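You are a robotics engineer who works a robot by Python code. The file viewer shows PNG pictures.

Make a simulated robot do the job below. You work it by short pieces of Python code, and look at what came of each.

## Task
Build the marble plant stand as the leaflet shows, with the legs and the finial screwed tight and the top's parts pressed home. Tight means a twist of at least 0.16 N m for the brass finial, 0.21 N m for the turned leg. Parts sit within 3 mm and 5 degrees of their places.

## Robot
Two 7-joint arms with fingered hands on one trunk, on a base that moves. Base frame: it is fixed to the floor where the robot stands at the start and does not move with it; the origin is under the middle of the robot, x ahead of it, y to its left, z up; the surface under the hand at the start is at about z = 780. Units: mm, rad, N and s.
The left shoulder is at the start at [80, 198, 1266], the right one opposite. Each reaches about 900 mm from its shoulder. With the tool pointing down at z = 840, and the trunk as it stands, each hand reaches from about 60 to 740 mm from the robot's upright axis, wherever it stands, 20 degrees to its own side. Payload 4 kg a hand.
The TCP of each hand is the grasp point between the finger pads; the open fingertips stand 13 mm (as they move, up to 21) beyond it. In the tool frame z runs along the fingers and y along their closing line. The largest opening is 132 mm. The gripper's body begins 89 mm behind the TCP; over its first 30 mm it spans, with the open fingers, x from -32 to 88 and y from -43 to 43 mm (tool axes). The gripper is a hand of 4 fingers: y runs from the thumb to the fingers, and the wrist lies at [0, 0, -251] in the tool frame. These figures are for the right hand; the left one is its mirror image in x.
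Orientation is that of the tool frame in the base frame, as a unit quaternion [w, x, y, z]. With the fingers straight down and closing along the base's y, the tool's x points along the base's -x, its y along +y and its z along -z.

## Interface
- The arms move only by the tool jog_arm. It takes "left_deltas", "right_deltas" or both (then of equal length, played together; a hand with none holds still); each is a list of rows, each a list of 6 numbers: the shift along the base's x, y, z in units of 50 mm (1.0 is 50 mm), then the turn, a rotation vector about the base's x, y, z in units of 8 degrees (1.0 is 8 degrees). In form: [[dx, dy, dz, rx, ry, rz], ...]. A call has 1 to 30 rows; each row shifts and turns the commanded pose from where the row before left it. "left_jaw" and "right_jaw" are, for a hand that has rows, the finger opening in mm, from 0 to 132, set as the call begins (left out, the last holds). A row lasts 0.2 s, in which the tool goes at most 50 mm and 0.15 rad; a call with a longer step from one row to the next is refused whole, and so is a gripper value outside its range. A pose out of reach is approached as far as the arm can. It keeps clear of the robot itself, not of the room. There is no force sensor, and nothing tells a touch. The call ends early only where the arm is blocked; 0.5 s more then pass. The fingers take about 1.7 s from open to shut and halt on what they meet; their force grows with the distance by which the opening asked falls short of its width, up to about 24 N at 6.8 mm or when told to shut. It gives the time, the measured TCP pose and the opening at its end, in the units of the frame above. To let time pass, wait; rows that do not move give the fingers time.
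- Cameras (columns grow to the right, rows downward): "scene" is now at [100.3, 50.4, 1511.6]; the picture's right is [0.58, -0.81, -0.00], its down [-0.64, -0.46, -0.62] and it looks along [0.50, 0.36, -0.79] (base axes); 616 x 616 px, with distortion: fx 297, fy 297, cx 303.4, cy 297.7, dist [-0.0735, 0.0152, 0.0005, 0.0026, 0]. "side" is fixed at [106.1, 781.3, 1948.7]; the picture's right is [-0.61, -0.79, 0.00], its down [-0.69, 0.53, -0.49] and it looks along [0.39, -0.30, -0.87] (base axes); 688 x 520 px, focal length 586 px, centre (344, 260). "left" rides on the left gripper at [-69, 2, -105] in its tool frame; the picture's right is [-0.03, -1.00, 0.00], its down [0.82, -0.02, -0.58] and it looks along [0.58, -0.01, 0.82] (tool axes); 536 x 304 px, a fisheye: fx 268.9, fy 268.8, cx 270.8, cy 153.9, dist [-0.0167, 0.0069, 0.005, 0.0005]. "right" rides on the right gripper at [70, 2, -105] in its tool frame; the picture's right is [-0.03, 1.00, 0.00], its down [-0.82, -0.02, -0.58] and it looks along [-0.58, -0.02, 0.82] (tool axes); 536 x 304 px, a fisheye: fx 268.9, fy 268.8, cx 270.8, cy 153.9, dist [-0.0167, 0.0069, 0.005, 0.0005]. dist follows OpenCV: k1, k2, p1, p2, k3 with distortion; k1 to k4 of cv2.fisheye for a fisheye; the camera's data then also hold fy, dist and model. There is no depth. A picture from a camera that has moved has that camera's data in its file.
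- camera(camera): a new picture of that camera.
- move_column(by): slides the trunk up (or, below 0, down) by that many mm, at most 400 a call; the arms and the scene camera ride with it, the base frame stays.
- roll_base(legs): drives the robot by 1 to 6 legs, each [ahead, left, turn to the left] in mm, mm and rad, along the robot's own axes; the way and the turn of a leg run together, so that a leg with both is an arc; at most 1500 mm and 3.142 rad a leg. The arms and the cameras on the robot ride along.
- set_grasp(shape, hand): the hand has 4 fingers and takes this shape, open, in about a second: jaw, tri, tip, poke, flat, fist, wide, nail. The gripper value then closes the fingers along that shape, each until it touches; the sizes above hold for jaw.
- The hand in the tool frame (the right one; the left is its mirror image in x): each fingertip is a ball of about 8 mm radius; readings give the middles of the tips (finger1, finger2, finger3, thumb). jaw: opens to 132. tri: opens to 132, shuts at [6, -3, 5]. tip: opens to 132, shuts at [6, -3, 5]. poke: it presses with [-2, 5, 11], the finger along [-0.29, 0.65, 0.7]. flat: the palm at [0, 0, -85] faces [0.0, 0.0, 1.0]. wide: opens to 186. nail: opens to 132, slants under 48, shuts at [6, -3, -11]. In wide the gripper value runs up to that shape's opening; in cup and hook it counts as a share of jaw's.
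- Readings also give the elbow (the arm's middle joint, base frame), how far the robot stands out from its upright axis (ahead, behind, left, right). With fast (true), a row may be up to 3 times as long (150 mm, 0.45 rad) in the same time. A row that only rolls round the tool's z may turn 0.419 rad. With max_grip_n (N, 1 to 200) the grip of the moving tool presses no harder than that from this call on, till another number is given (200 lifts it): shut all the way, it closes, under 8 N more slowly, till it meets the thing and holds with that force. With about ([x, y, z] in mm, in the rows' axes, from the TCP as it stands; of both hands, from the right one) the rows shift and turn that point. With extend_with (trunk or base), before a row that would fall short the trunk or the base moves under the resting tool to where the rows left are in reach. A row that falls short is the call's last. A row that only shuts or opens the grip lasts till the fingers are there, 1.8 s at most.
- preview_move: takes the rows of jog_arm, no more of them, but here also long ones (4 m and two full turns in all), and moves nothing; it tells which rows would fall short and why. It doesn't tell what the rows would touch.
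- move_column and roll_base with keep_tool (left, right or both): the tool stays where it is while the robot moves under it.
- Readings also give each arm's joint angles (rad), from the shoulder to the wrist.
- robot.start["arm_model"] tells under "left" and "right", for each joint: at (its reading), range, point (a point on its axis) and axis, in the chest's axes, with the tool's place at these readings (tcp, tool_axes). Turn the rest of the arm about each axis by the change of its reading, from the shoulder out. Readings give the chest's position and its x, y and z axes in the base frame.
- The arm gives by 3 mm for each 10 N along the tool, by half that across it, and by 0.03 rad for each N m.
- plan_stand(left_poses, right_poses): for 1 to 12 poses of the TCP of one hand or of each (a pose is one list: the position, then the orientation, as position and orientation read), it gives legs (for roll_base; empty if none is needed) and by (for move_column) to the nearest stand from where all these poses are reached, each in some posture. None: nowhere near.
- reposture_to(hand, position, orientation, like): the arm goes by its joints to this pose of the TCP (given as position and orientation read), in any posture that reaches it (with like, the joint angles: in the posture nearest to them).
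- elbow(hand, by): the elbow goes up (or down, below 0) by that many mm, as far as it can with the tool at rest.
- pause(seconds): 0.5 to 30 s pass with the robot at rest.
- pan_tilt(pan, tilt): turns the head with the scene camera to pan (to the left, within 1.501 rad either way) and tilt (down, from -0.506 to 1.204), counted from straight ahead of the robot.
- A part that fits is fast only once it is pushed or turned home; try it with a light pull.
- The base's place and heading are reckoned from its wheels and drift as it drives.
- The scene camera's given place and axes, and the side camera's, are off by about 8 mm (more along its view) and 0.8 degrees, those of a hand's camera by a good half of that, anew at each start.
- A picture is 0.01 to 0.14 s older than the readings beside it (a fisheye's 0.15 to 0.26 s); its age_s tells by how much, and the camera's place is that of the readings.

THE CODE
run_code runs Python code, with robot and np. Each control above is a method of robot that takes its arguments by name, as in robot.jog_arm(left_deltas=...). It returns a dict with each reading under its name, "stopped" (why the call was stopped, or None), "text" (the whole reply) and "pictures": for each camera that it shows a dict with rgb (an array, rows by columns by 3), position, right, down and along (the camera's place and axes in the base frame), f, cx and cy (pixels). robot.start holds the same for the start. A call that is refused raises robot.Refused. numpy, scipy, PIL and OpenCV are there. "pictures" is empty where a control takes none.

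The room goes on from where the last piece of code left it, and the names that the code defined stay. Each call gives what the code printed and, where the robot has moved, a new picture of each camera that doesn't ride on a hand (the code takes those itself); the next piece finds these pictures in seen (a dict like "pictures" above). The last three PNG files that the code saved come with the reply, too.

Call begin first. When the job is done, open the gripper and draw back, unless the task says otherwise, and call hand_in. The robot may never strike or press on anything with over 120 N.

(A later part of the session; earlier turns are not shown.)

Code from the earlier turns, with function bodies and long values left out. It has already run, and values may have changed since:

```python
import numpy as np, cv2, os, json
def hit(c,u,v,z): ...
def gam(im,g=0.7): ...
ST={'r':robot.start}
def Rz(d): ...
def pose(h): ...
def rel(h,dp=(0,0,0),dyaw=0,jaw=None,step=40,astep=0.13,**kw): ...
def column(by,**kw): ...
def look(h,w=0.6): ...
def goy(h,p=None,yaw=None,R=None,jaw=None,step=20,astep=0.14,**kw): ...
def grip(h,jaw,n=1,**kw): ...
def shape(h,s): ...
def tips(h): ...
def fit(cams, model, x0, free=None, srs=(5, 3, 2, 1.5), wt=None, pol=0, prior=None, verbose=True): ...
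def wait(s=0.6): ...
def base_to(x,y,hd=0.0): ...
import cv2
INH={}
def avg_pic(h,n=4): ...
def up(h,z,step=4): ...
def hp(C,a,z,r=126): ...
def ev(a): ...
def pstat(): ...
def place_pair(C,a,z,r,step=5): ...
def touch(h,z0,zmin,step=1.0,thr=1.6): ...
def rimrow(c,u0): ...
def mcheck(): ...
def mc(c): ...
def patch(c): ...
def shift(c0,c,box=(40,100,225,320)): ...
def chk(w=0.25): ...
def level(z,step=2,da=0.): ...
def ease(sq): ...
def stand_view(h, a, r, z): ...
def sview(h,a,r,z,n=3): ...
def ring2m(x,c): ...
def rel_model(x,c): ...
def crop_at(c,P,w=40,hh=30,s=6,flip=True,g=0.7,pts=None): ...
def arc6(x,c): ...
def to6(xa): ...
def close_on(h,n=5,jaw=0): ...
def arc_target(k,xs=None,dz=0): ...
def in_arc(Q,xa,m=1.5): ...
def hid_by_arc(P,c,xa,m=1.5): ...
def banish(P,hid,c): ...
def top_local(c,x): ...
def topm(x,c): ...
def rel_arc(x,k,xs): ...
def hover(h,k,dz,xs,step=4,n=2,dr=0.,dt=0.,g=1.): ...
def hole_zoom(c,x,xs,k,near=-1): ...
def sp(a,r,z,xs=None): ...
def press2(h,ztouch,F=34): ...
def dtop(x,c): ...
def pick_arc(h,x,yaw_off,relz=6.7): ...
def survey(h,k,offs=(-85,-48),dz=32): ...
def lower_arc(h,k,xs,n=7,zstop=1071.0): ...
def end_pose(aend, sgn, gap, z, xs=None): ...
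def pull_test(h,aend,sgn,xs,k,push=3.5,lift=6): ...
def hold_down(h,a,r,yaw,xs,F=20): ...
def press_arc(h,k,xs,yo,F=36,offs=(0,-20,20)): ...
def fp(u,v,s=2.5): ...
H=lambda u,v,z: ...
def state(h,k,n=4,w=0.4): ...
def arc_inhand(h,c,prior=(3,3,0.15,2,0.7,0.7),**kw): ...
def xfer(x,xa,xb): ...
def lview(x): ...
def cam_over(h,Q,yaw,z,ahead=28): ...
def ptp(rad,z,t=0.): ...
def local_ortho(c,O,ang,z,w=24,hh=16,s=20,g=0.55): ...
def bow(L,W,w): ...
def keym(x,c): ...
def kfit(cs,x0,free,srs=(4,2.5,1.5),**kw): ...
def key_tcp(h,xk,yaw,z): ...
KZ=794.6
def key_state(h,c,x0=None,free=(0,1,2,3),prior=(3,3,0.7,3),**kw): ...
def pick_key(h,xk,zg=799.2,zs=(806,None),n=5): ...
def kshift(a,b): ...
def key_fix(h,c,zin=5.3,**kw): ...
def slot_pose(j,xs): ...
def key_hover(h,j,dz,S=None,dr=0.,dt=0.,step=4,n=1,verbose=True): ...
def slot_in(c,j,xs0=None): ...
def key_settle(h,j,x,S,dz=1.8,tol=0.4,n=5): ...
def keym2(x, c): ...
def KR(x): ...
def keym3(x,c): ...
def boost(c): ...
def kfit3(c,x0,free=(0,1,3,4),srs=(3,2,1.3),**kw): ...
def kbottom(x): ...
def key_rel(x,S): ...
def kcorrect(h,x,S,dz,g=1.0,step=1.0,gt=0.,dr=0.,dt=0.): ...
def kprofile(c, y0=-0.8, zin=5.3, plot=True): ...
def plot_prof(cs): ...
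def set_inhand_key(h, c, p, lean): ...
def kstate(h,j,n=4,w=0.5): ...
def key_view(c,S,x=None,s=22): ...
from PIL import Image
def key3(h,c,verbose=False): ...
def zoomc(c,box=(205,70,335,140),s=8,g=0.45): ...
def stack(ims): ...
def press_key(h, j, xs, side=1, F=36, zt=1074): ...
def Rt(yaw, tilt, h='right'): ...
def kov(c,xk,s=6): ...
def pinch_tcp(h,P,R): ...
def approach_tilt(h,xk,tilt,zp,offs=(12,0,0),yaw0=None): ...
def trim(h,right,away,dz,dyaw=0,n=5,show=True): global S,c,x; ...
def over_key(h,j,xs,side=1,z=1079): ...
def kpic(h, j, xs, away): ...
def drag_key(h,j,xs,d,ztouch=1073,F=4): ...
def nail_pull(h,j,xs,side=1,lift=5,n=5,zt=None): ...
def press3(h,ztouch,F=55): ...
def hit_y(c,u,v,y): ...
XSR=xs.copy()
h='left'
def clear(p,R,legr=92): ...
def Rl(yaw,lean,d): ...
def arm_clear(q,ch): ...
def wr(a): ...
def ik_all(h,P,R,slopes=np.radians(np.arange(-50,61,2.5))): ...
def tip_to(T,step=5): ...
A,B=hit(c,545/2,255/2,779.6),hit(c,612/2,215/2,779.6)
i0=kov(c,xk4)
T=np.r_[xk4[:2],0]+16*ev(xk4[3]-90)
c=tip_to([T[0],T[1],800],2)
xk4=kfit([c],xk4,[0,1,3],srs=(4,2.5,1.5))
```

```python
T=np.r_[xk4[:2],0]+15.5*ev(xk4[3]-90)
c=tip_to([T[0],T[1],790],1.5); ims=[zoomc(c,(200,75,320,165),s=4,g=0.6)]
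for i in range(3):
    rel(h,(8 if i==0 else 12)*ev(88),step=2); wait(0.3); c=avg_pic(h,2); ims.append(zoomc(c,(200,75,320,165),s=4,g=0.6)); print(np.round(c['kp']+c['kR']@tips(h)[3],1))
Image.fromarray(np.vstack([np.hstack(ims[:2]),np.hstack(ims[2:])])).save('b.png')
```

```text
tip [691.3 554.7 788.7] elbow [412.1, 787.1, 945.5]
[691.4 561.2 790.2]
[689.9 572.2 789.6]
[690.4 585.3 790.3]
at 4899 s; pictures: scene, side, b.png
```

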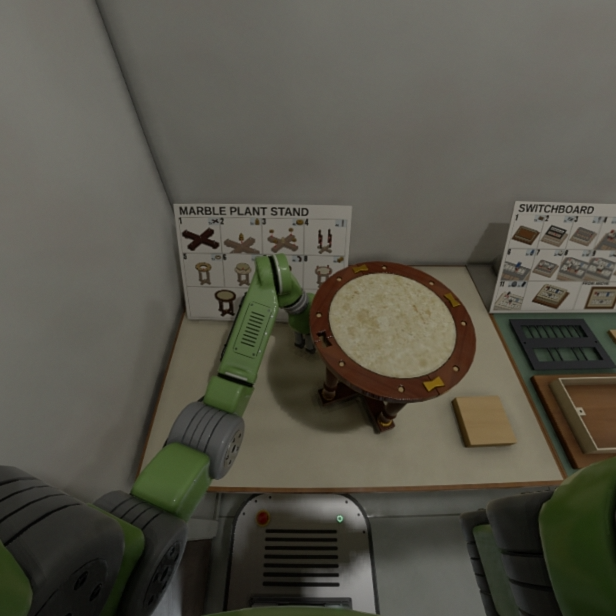

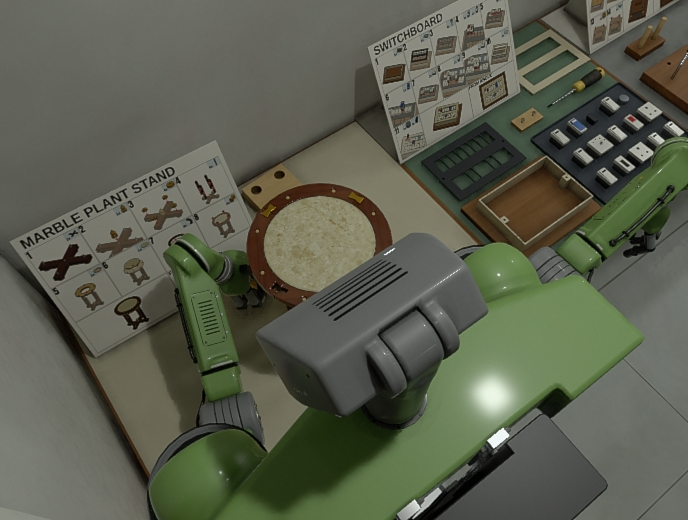

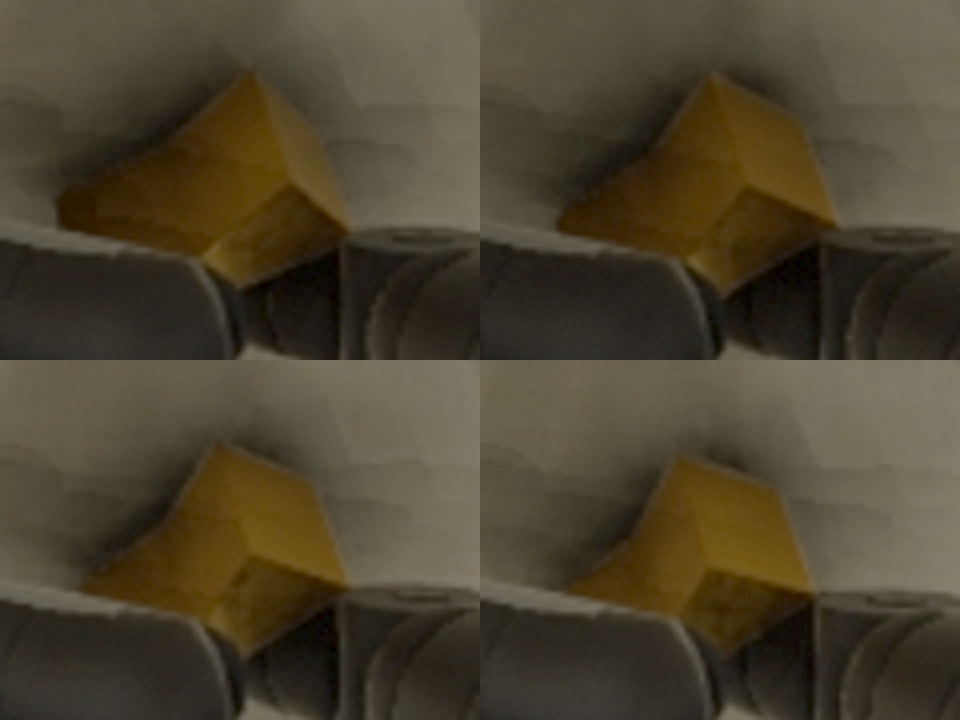

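```python
def refit(c,x0):
    T=c['kp']+c['kR']@tips(h)[3]; best=None
    for a in (x0[3]-10,x0[3],x0[3]+10):
        xx=kfit([c],np.r_[(T+12.5*ev(a+90))[:2],KZ,a,0,0],[0,1,3],srs=(5,3,1.5),verbose=True)
    return T,xx
T=c['kp']+c['kR']@tips(h)[3]
A,B,C_=hit(c,200+(680-480)/4,75+(457-360)/4,779.6),hit(c,200+(778-480)/4,75+(490-360)/4,779.6),hit(c,200+(565-480)/4,75+(588-360)/4,779.6); print(A,B,C_,T)
a=np.degrees(np.arctan2(*(A-C_)[1::-1])); xk4=kfit([c],np.r_[((B+C_)/2)[:2],KZ,a,0,0],[0,1,3],srs=(3,1.5),prior=(2,2,4)); print(a,Rz(-xk4[3])@(T-xk4[:3])); Image.fromarray(kov(c,xk4)).save('b.png')
```

```text
[698.67 607.1  779.6 ] [703.28 594.49 779.6 ] [677.05 599.58 779.6 ] [690.45 585.26 790.28]
fit [688.98 597.22 794.6   20.49   0.     0.  ] n 21 med px 0.10
19.176808484528674 [ -2.81 -11.72  -4.32]
at 4899 s; pictures: b.png
```

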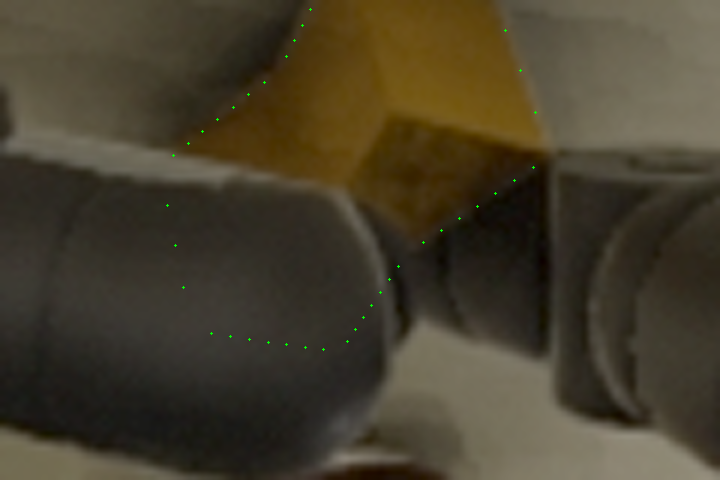

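```python
ims=[]
for i in range(8):
    d=16*ev(np.clip(xk4[3]+83,95,112)); k0=c['kp'].copy(); c_=c
    zt=(c['kp']+c['kR']@tips(h)[3])[2]; rel(h,d+[0,0,0.5*(790.2-zt)],step=2.5); wait(0.3); c=avg_pic(h,2)
    x0=xk4.copy(); x0[:2]+=(c['kp']-k0)[:2]; xk4=kfit([c],x0,[0,1,3],srs=(4,2.5,1.5),prior=(2,2,4),verbose=False)
    T=c['kp']+c['kR']@tips(h)[3]; print(np.round(xk4[:4],1),np.round(Rz(-xk4[3])@(T-xk4[:3]),1))
    if i%2: ims.append(zoomc(c,(200,75,320,165),s=4,g=0.6))
    if abs(xk4[3]-20)>25: break
Image.fromarray(np.vstack([np.hstack(ims[:2]),np.hstack(ims[2:])]) if len(ims)==4 else zoomc(c,(200,75,320,165),s=4,g=0.6)).save('b.png')
```

```text
[683.3 611.2 794.6  22.7] [ -1.2 -11.   -3.5]
[679.2 625.8 794.6  23.6] [  0.4 -12.5  -5.9]
[671.8 643.6 794.6  26.1] [ -0.5 -14.   -5.3]
[666.  659.9 794.6  26.3] [  0.  -14.6  -4.4]
[661.3 675.5 794.6  26.3] [  0.  -14.6  -1.9]
[654.7 690.7 794.6  26.3] [  0.2 -14.1  -4.6]
[649.9 707.1 794.6  26.3] [  0.2 -14.1  -3.5]
[644.1 722.5 794.6  26.3] [  0.2 -14.1  -3.8]
at 4918 s; pictures: scene, side, b.png
```

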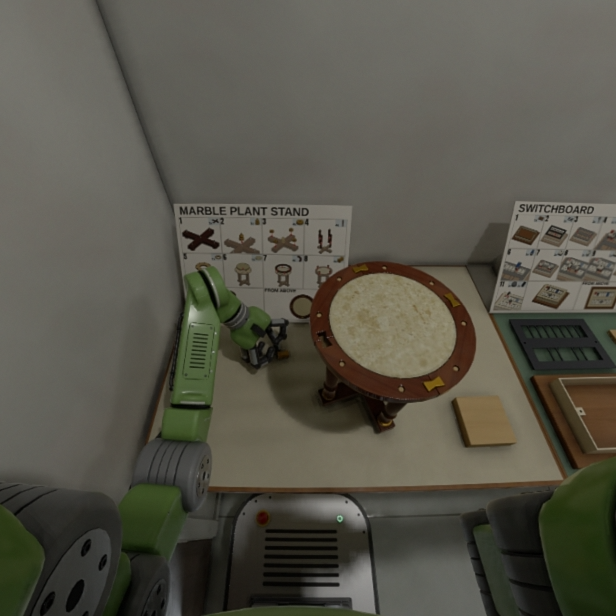

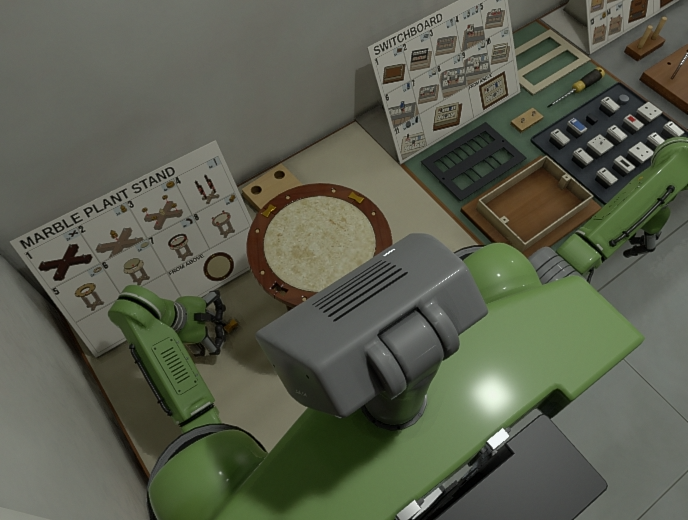

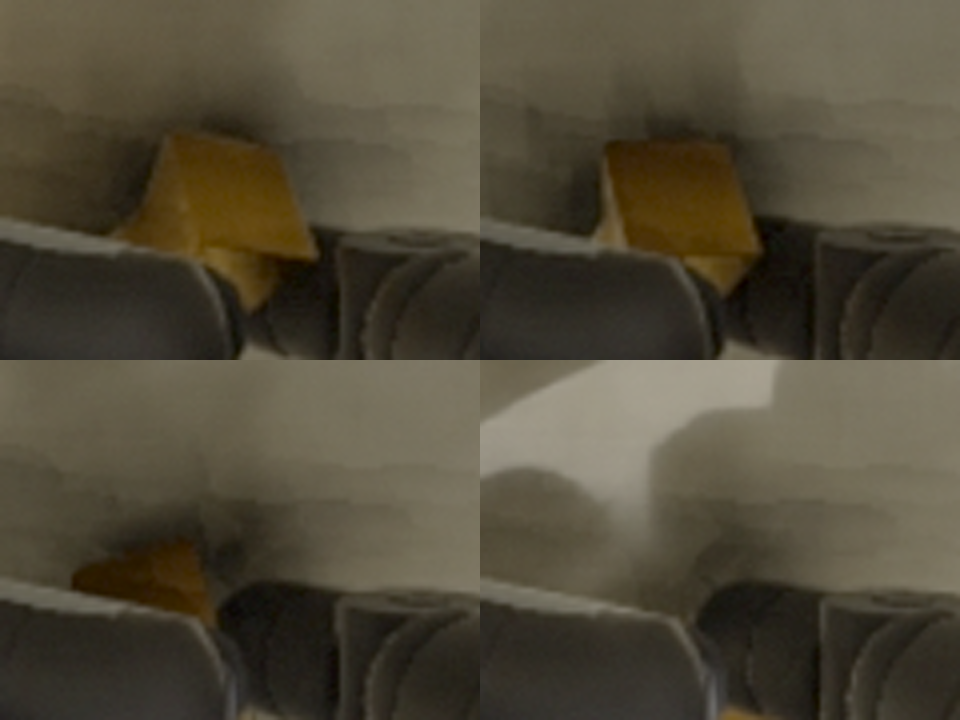

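```python
rel(h,[0,5,50],step=8); goy(h,[625,760,880],100,step=12); shape(h,'jaw'); grip(h,42); 
column(100); goy(h,[625,730,880],step=15); wait(0.4); c=avg_pic(h,3); print(c['kp'],ST['r']['chest position'])
Image.fromarray(cv2.resize(gam(c['rgb'],0.7),None,fx=2,fy=2,interpolation=cv2.INTER_CUBIC)).save('a.png')
Image.fromarray(local_ortho(c,[640,680],0,KZ,w=60,hh=50,s=6,g=0.7)).save('b.png')
```

```text
NOTE: ['left hand out of reach, approached as far as the arm can: row 7 (row 7: joint 3, 6 at its end (1 is at the shoulder); short by 4.0 mm and 0.052 rad)']
Traceback (most recent call last):
  File "code408", line 1, in <module>
    rel(h,[0,5,50],step=8); goy(h,[625,760,880],100,step=12); shape(h,'jaw'); grip(h,42);
                            ~~~^^^^^^^^^^^^^^^^^^^^^^^^^^^^^
  File "code31", line 4, in goy
    def goy(h,p=None,yaw=None,R=None,jaw=None,step=20,astep=0.14,**kw): return _goy(h,p,yaw,R,jaw,step,astep,**kw)
                                                                               ~~~~^^^^^^^^^^^^^^^^^^^^^^^^^^^^^^^
  File "code13", line 22, in goy
    return jog(h,rows,jaw,**kw)
  File "code6", line 12, in jog
    sync(h); raise Short(str(r.get('stopped'))+str(odd))
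             ^^^^^^^^^^^^^^^^^^^^^^^^^^^^^^^^^^^^^^^^^^^
Short: None['left hand out of reach, approached as far as the arm can: row 7 (row 7: joint 3, 6 at its end (1 is at the shoulder); short by 4.0 mm and 0.052 rad)']
at 4921 s; pictures: scene, side
```

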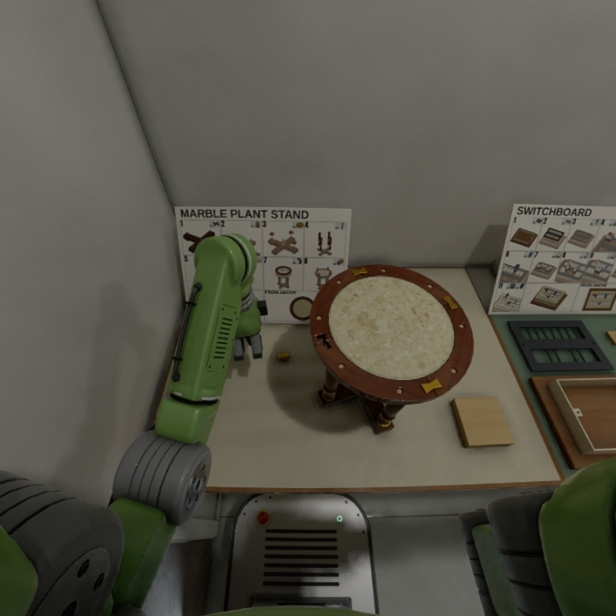

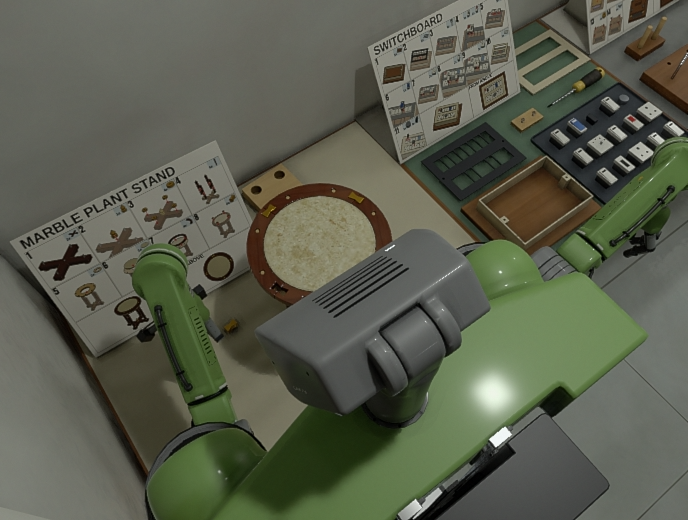

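```python
column(165); goy(h,[625,760,900],100,step=20); shape(h,'jaw'); grip(h,42)
goy(h,[625,730,880],step=15); wait(0.4); c=avg_pic(h,3); print(c['kp'],ST['r']['chest position'],ST['r']['left_elbow'])
Image.fromarray(cv2.resize(gam(c['rgb'],0.7),None,fx=2,fy=2,interpolation=cv2.INTER_CUBIC)).save('a.png')
Image.fromarray(local_ortho(c,[640,680],0,KZ,w=60,hh=50,s=6,g=0.7)).save('b.png')
```

```text
[627.47 729.52 880.4 ] [176.0, 647.7, 1360.0] [332.9, 823.1, 1091.6]
at 4931 s; pictures: scene, side, a.png, b.png
```

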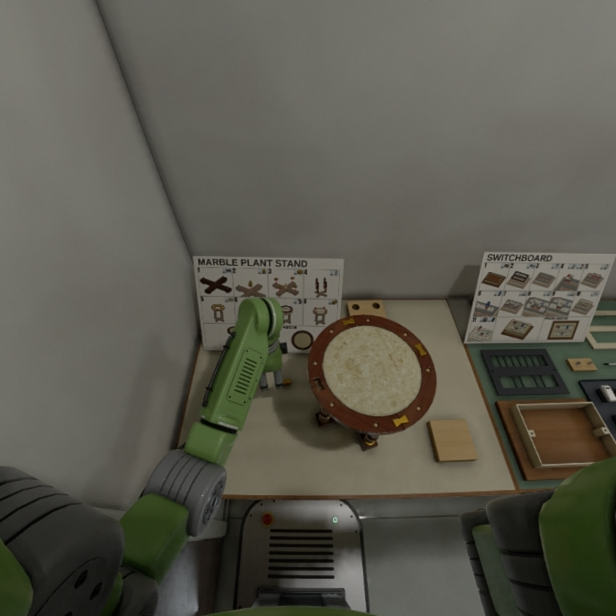

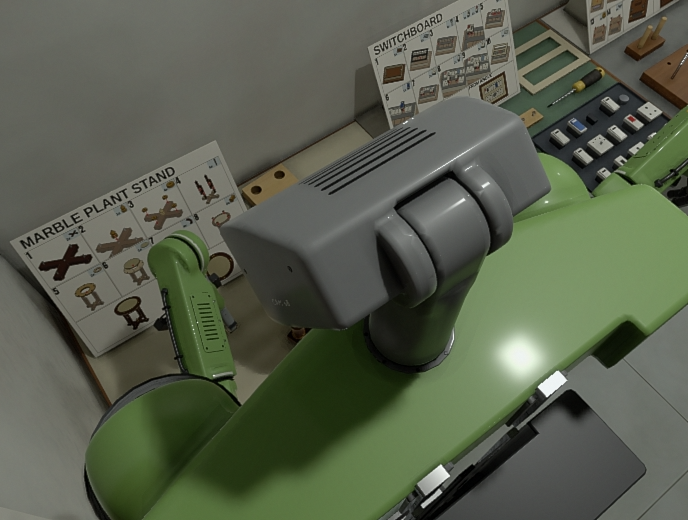

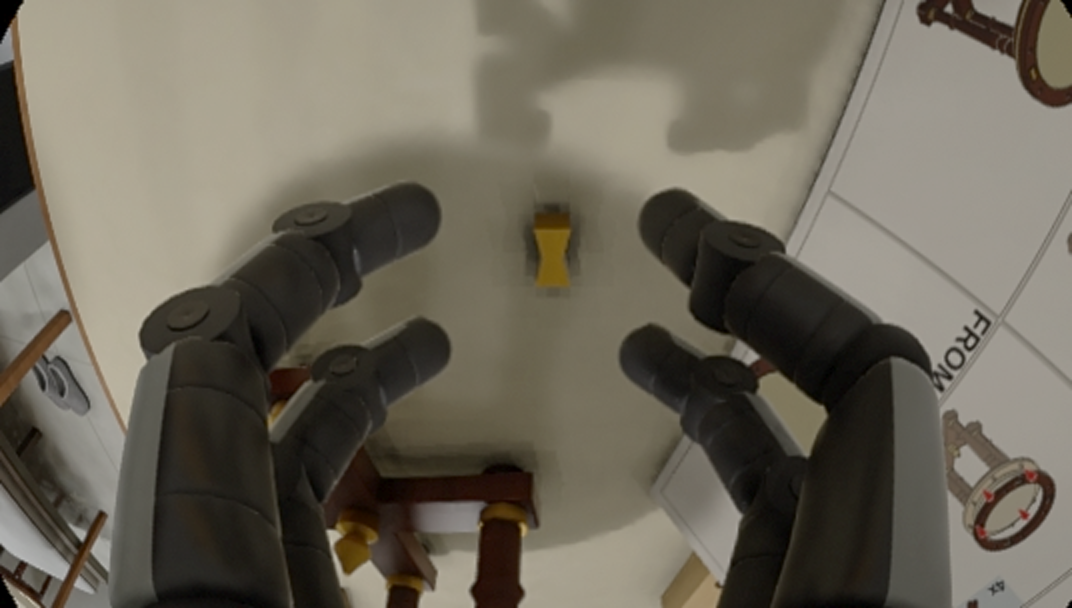

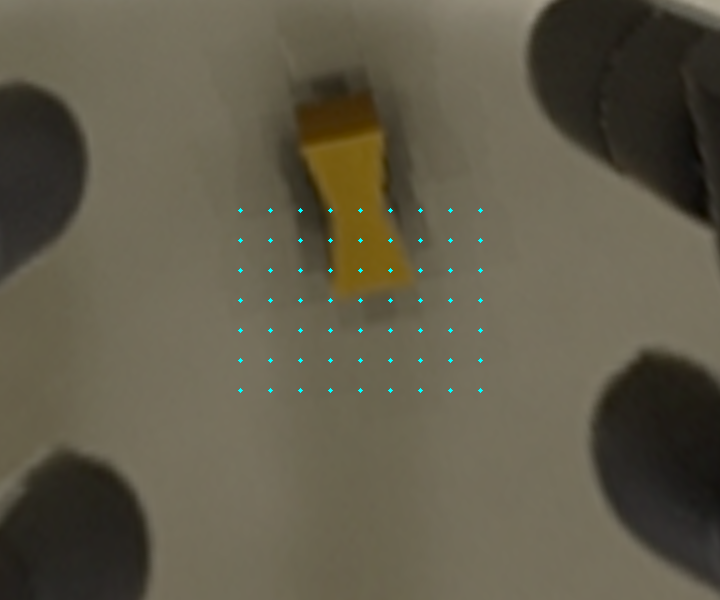

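```python
xk=kfit([c],np.r_[640,694,KZ,101.5,0,0],[0,1,3]); 
goy(h,[640,720,875],150,step=15); goy(h,key_tcp(h,xk,xk[3]+90,860),xk[3]+90,step=10); goy(h,key_tcp(h,xk,xk[3]+90,822),step=8)
wait(0.4); c=avg_pic(h,3); xk=kfit([c],xk,[0,1,3]); print(c['kp'],ST['r']['left_joint angles'])
Image.fromarray(kov(c,xk)).save('b.png')
```

```text
fit [639.65 694.04 794.6  102.15   0.     0.  ] n 49 med px 0.33
fit [639.39 693.4  794.6  102.1    0.     0.  ] n 40 med px 0.11
[656.19 696.76 821.32] [-0.356, 0.024, 0.496, 1.201, 2.407, 2.131, 1.398]
at 4936 s; pictures: scene, side, b.png
```

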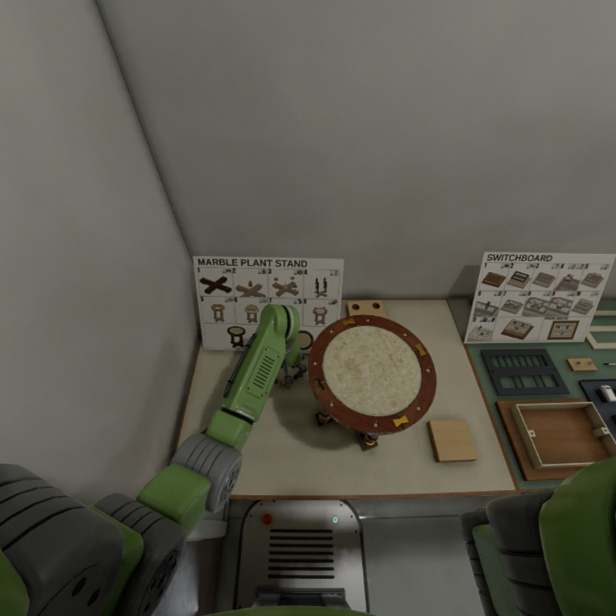

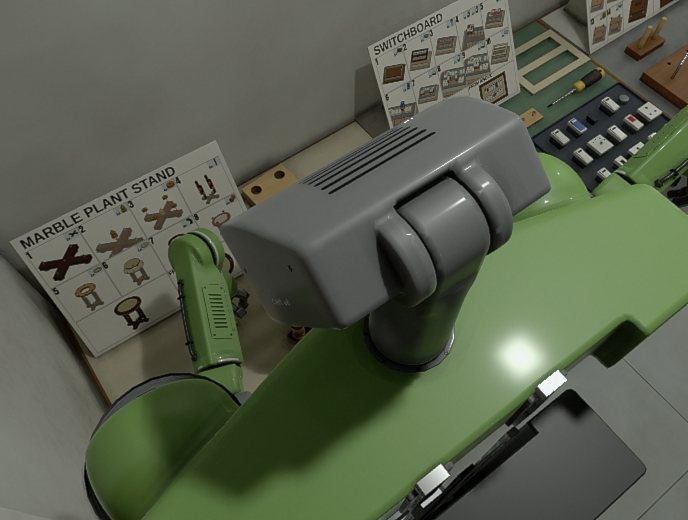

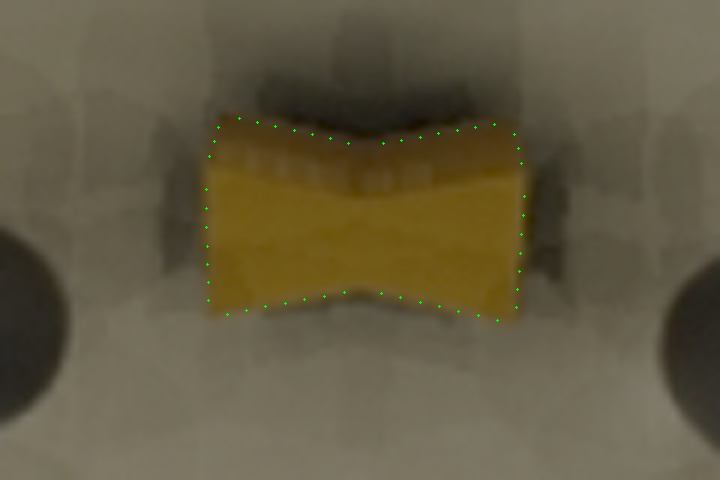

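```python
c,xk=pick_key(h,xk,zg=799.0)
Image.fromarray(kov(c,xk)).save('b.png'); print(xk, INH[h]); c_ref=c
```

```text
[657.3 698.6 798.9] rel [-18.6    0.04   4.4 ] yaw -0.3
[22.1, 21.7, 21.6]
fit [637.8  695.68 796.58 102.13   0.     0.  ] n 21 med px 0.09
fit [637.38 695.47 807.97 101.71   0.07   0.04] n 34 med px 0.06
[657.3 698.6 809.8] [-20.12  -0.98   1.85] 21.4 [[-17.6, 18.7, 5.3], [17.6, 8.4, 2.1], [17.8, -11.1, 1.9], [-17.9, -20.3, 4.9]]
[637.38 695.47 807.97 101.71   0.07   0.04] (array([-20.12,  -0.98,   1.85]), array([[ 0., -1., -0.],
       [-1., -0., -0.],
       [ 0.,  0., -1.]]))
at 4947 s; pictures: scene, side, b.png
```

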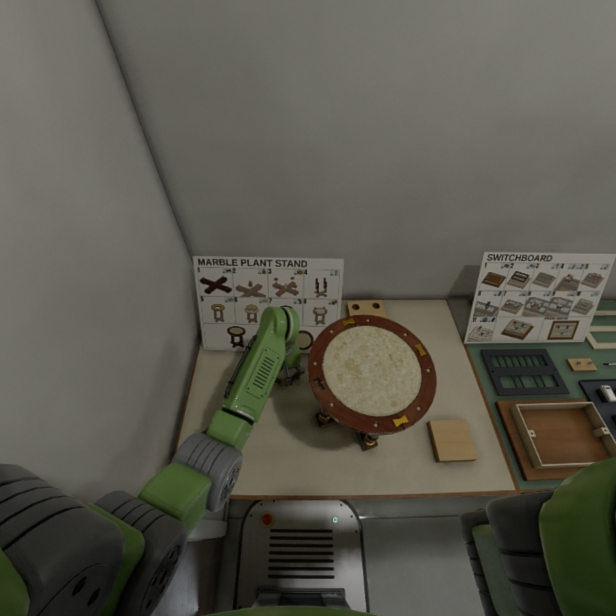

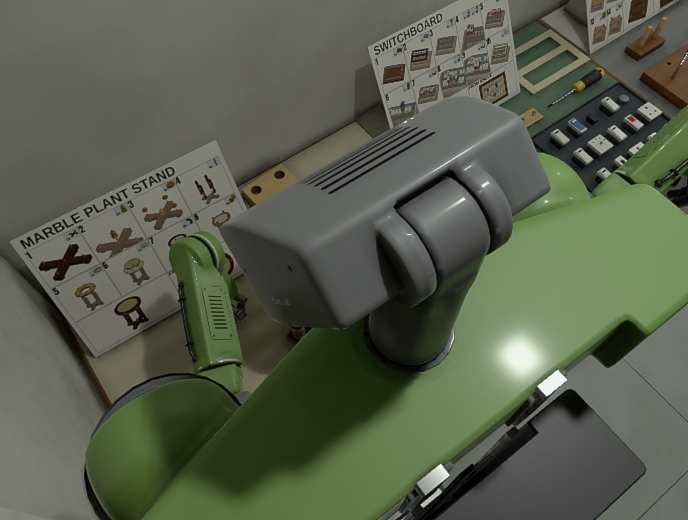

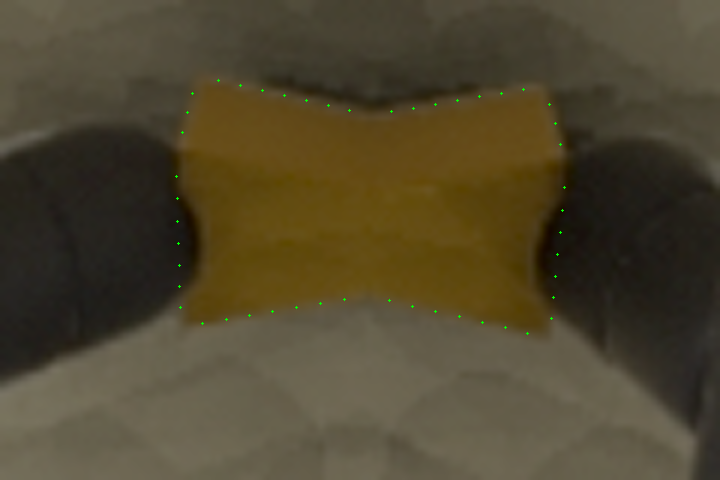

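```python
p,R_=INH[h]; INH[h]=(np.array([p[0]-(p[2]-4.4)*0.47,p[1],4.4]),R_); print(INH[h][0]); j=90
goy(h,[660,770,840],step=10); goy(h,[670,770,1030],130,step=15); column(72); up(h,1105)
goy('right',[480,30,1110],-30,step=25); goy('right',[680,260,1110],0,step=25)
base_to(40,520); print(pose('right')[0],pose('left')[0],ST['r']['chest position'])
goy(h,sp(90,97,1101),108.4,step=10)
wait(0.5); c=avg_pic(h,4); xs=fit([c],topm,XSR,free=[0,1,2,3],srs=(8,4,2.5,1.5),prior=(5,5,1,1)); print(c['kp'])
Image.fromarray(cv2.resize(gam(c['rgb'],0.6),None,fx=2,fy=2,interpolation=cv2.INTER_CUBIC)).save('a.png')
Image.fromarray(stack([zoomc(k,(205,70,335,140),s=6,g=0.6) for k in (c_ref,c)])).save('b.png')
```

```text
[-18.92  -0.98   4.4 ]
base [41.6, 521.9, -0.004] None
[ 545.8  129.5 1110.7] [ 532.5  639.3 1106.2] [39.9, 516.6, 1433.7]
fit [ 559.31  504.82 1042.39   18.75    0.      0.  ] n 193 med px 0.30
[ 529.08  597.23 1102.09]
at 4965 s; pictures: scene, side, a.png, b.png
```

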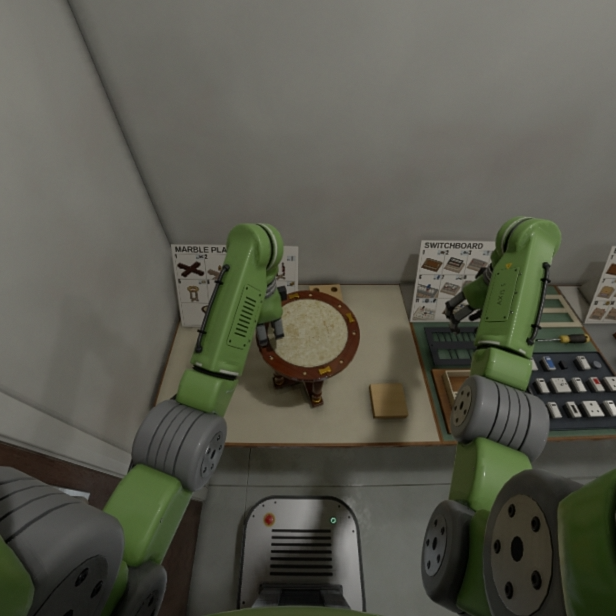

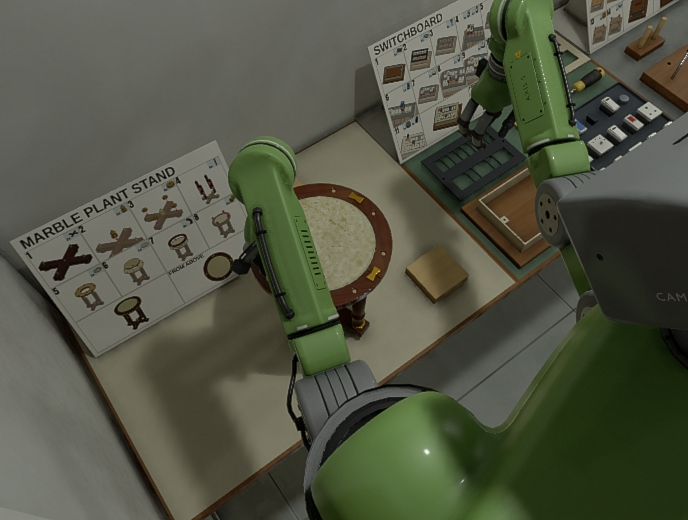

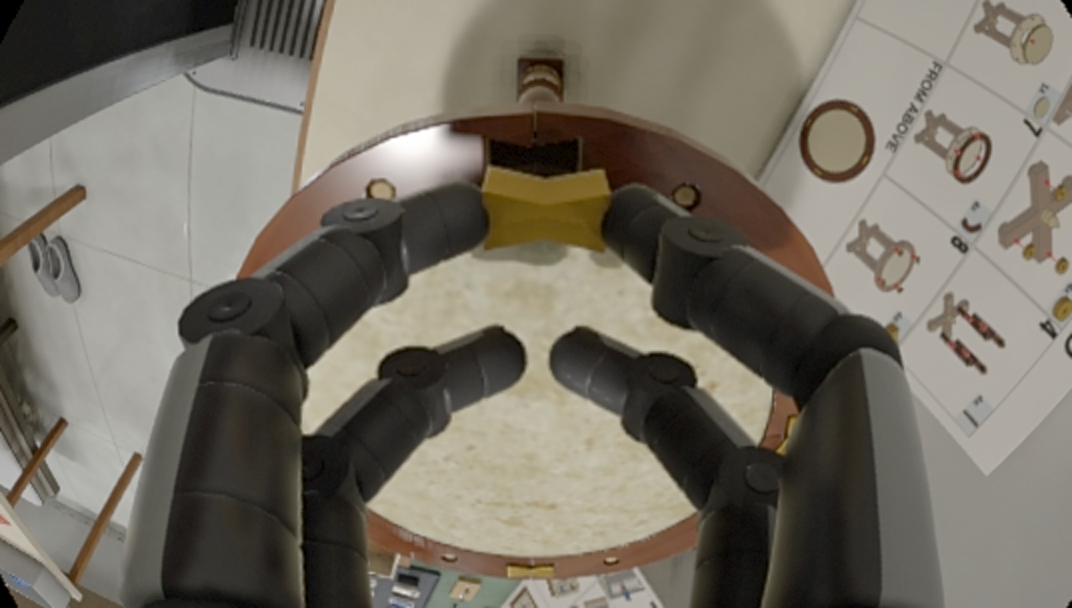

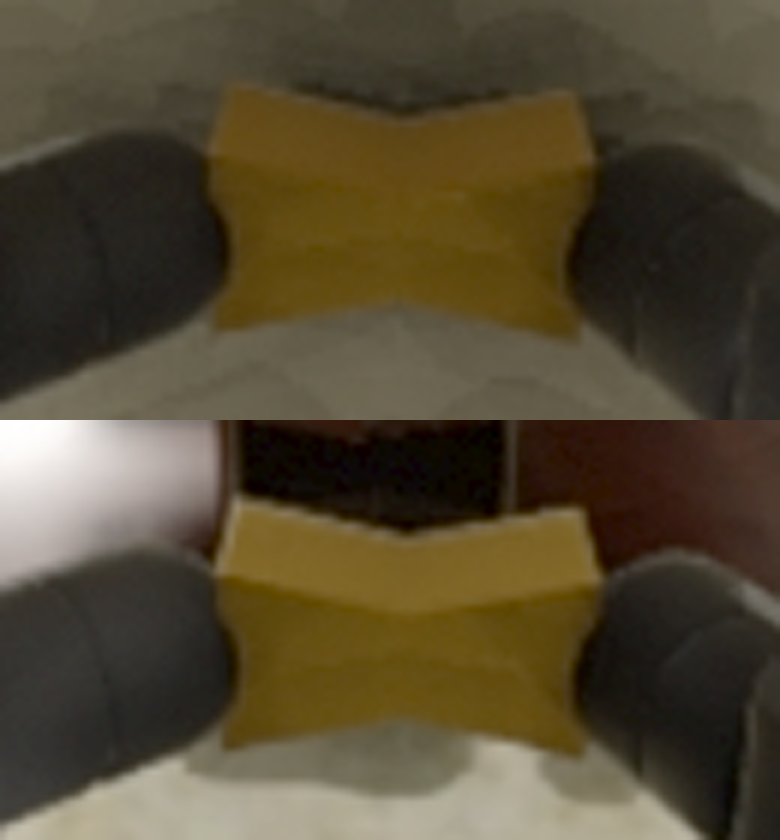

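```python
XSR=xs.copy(); XSL=xs.copy(); p,R_=INH[h]; INH[h]=(p+[0,-0.5,0],R_)
x=key3(h,c); S=slot_in(c,j); print(key_rel(x,S))
kcorrect(h,x,S,9,step=3); c,x,S=kstate(h,j); i1=key_view(c,S,x)
kcorrect(h,x,S,4,step=1.5); c,x,S=kstate(h,j,n=5); i2=key_view(c,S,x)
Image.fromarray(stack([i1,i2])).save('b.png'); Image.fromarray(zoomc(c,(205,60,335,140),g=0.55)).save('a.png')
```

```text
[ 1.08 -2.79 26.27 -0.6  -0.05]
[ 527.8  593.3 1084.6] cmd z 1083.7 bottom vs slot [r,t,dz,yaw,lean] [-1.49  0.01  9.35 -0.07 -0.16] inhand [-18.9  -1.5   4.4]
[ 528.4  596.4 1078.3] cmd z 1078.4 bottom vs slot [r,t,dz,yaw,lean] [ 0.95 -0.8   2.1  -0.14 -0.06] inhand [-18.9  -1.5   4.4]
at 4969 s; pictures: scene, side, b.png, a.png
```

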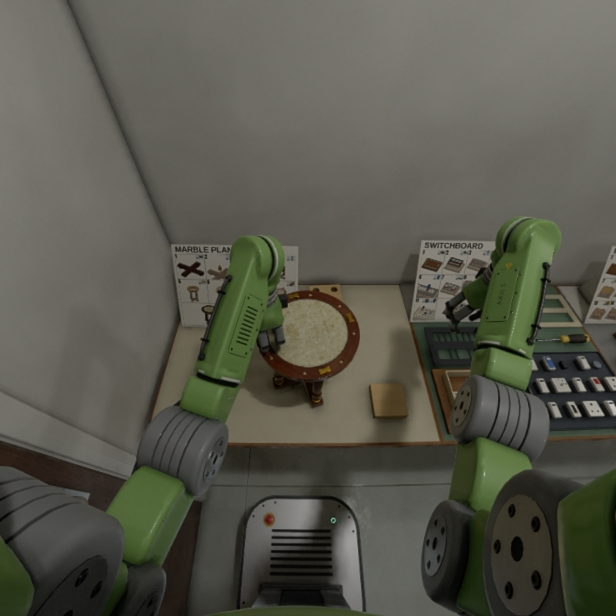

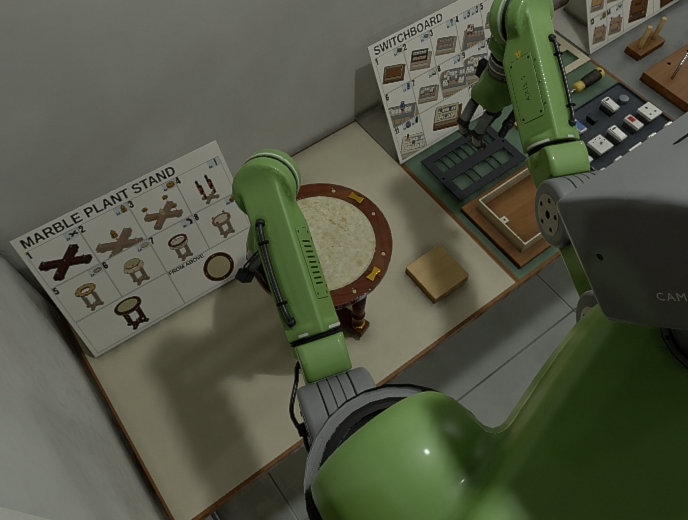

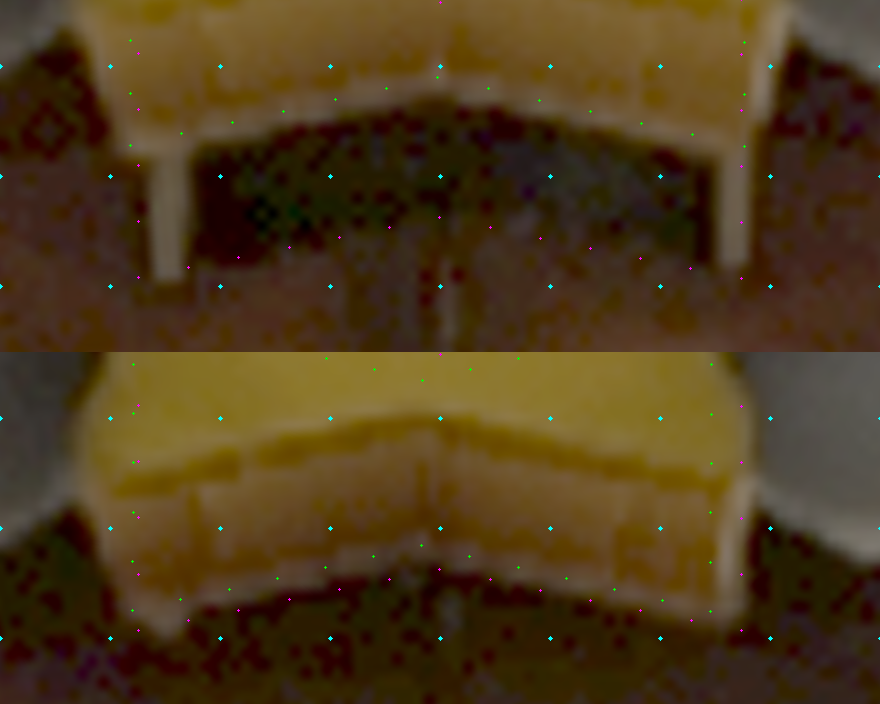

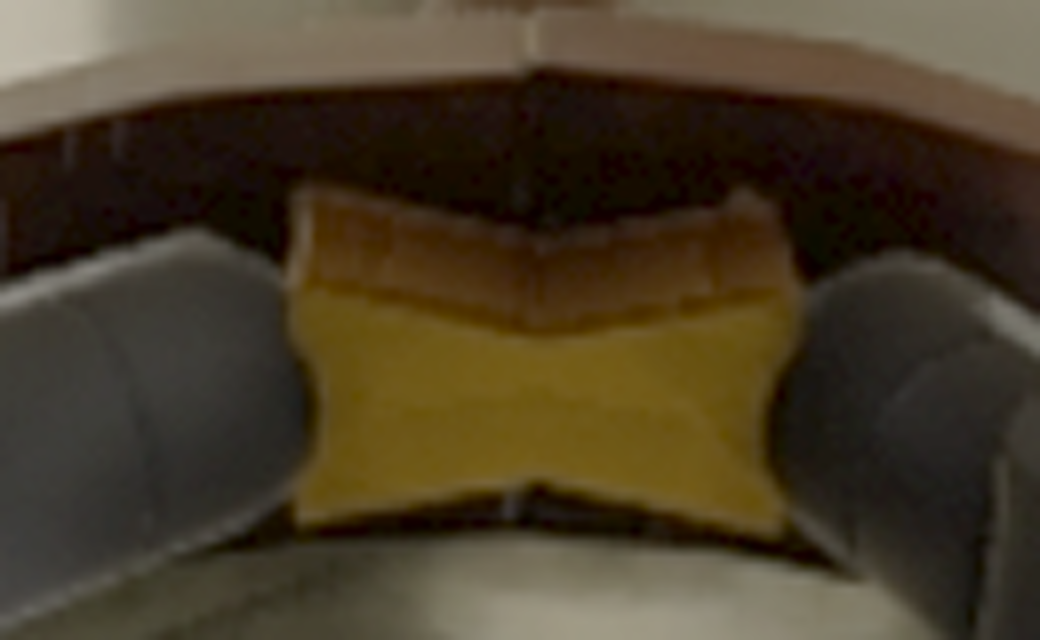

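```python
i1=trim(h,1.3,1.7,0,dyaw=1.5)
Image.fromarray(i1).save('b.png'); Image.fromarray(zoomc(c,(205,60,335,140),g=0.55)).save('a.png')
```

```text
[ 527.7  593.2 1079.2] cmd z 1078.4 bottom vs slot [r,t,dz,yaw,lean] [-1.08  0.65  3.5   1.68 -0.09] inhand [-18.9  -1.5   4.4]
at 4970 s; pictures: scene, side, b.png, a.png
```

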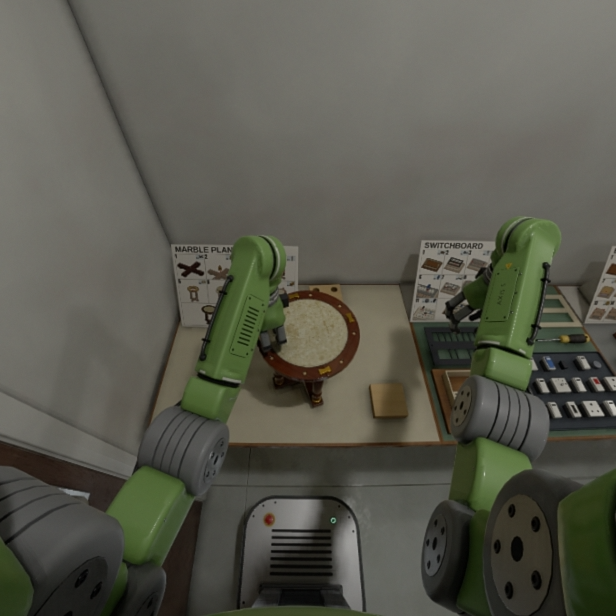

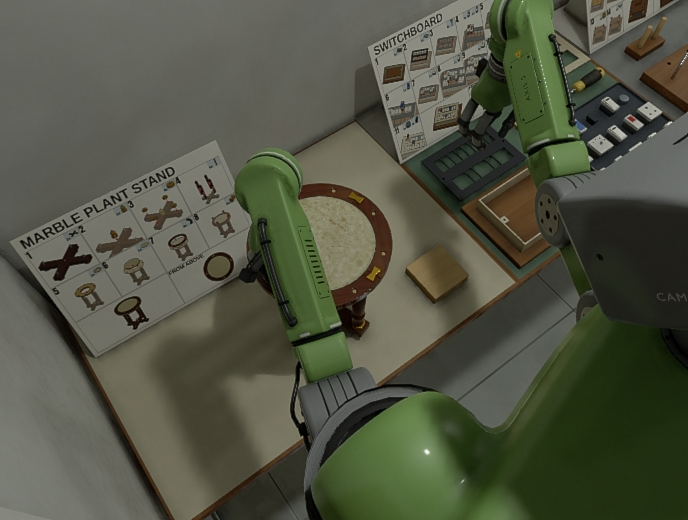

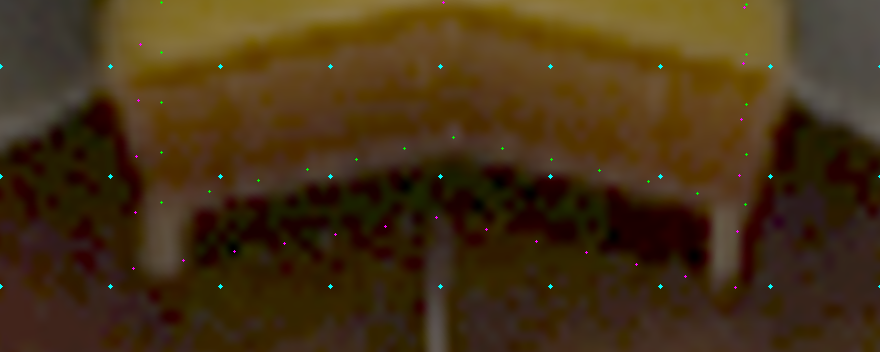

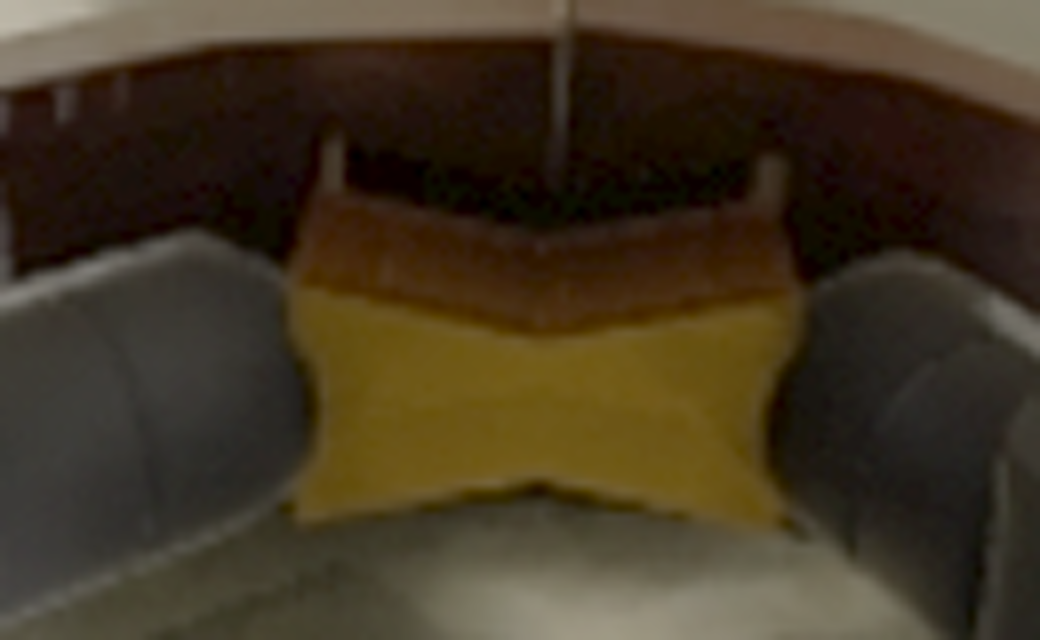

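```python
i1=trim(h,-0.4,-0.9,-1.0,dyaw=-1.1)
Image.fromarray(i1).save('b.png'); Image.fromarray(zoomc(c,(205,60,335,140),g=0.55)).save('a.png')
```

```text
[ 528.   595.  1077.2] cmd z 1077.4 bottom vs slot [r,t,dz,yaw,lean] [-0.07 -0.13  2.28  0.47  0.02] inhand [-18.9  -1.5   4.4]
at 4971 s; pictures: scene, side, b.png, a.png
```

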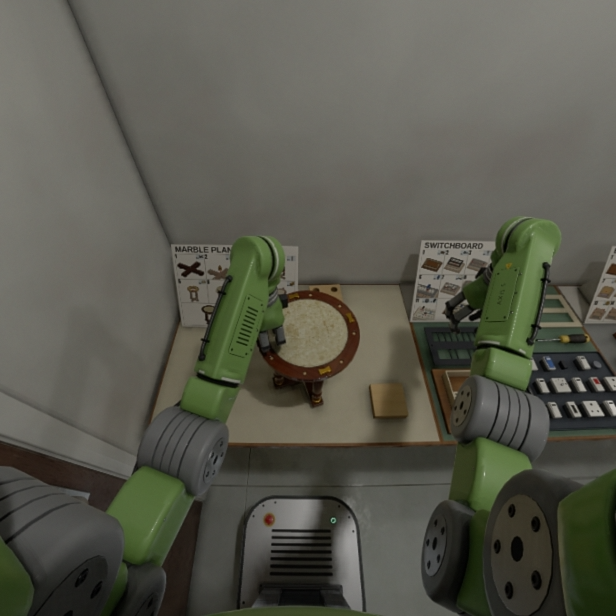

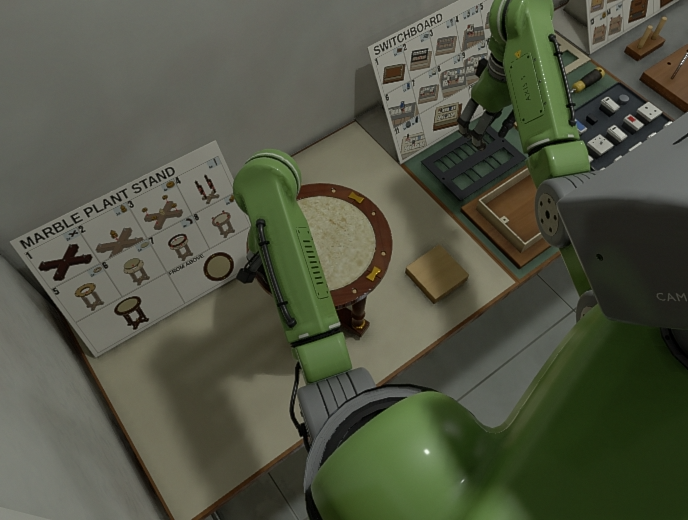

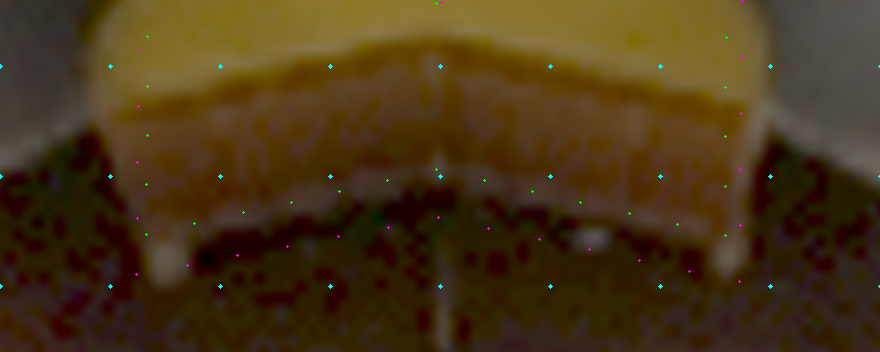

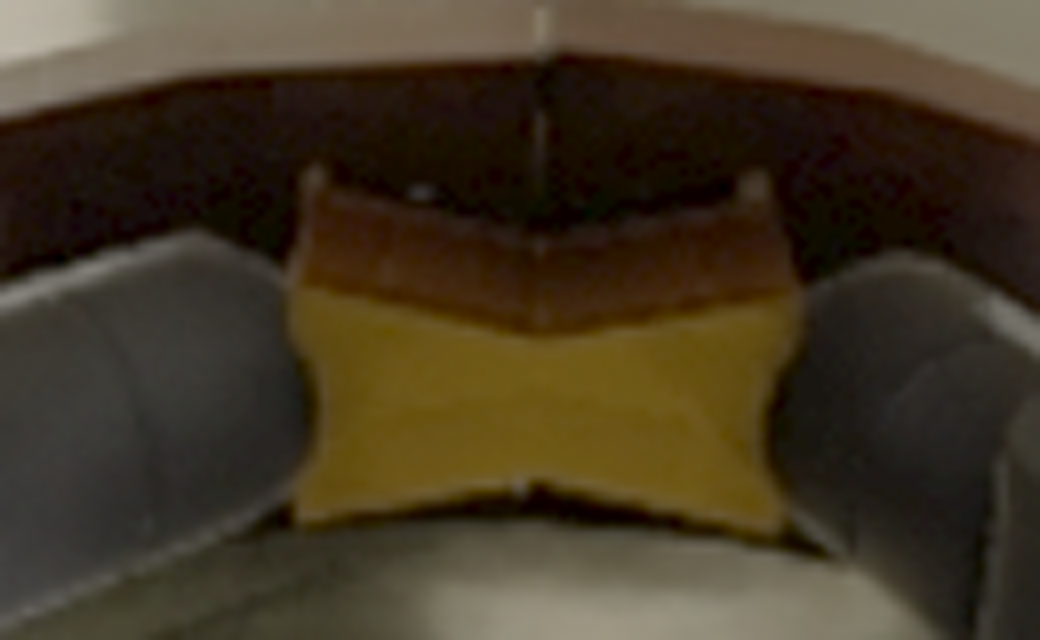

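```python
ims=[]
trim(h,0.25,0.05,-1.6); ims.append(zoomc(c,(205,70,335,130),s=7,g=0.55))
trim(h,0,0,-1.5); ims.append(zoomc(c,(205,70,335,130),s=7,g=0.55))
Image.fromarray(stack(ims)).save('b.png')
```

```text
[ 526.5  595.3 1076.1] cmd z 1075.8 bottom vs slot [r,t,dz,yaw,lean] [0.2  0.53 0.36 0.46 0.02] inhand [-18.9  -1.5   4.4]
[ 527.9  595.2 1074.6] cmd z 1074.3 bottom vs slot [r,t,dz,yaw,lean] [-0.77 -1.56 -1.31 -0.55 -0.01] inhand [-18.9  -1.5   4.4]
at 4974 s; pictures: scene, side, b.png
```

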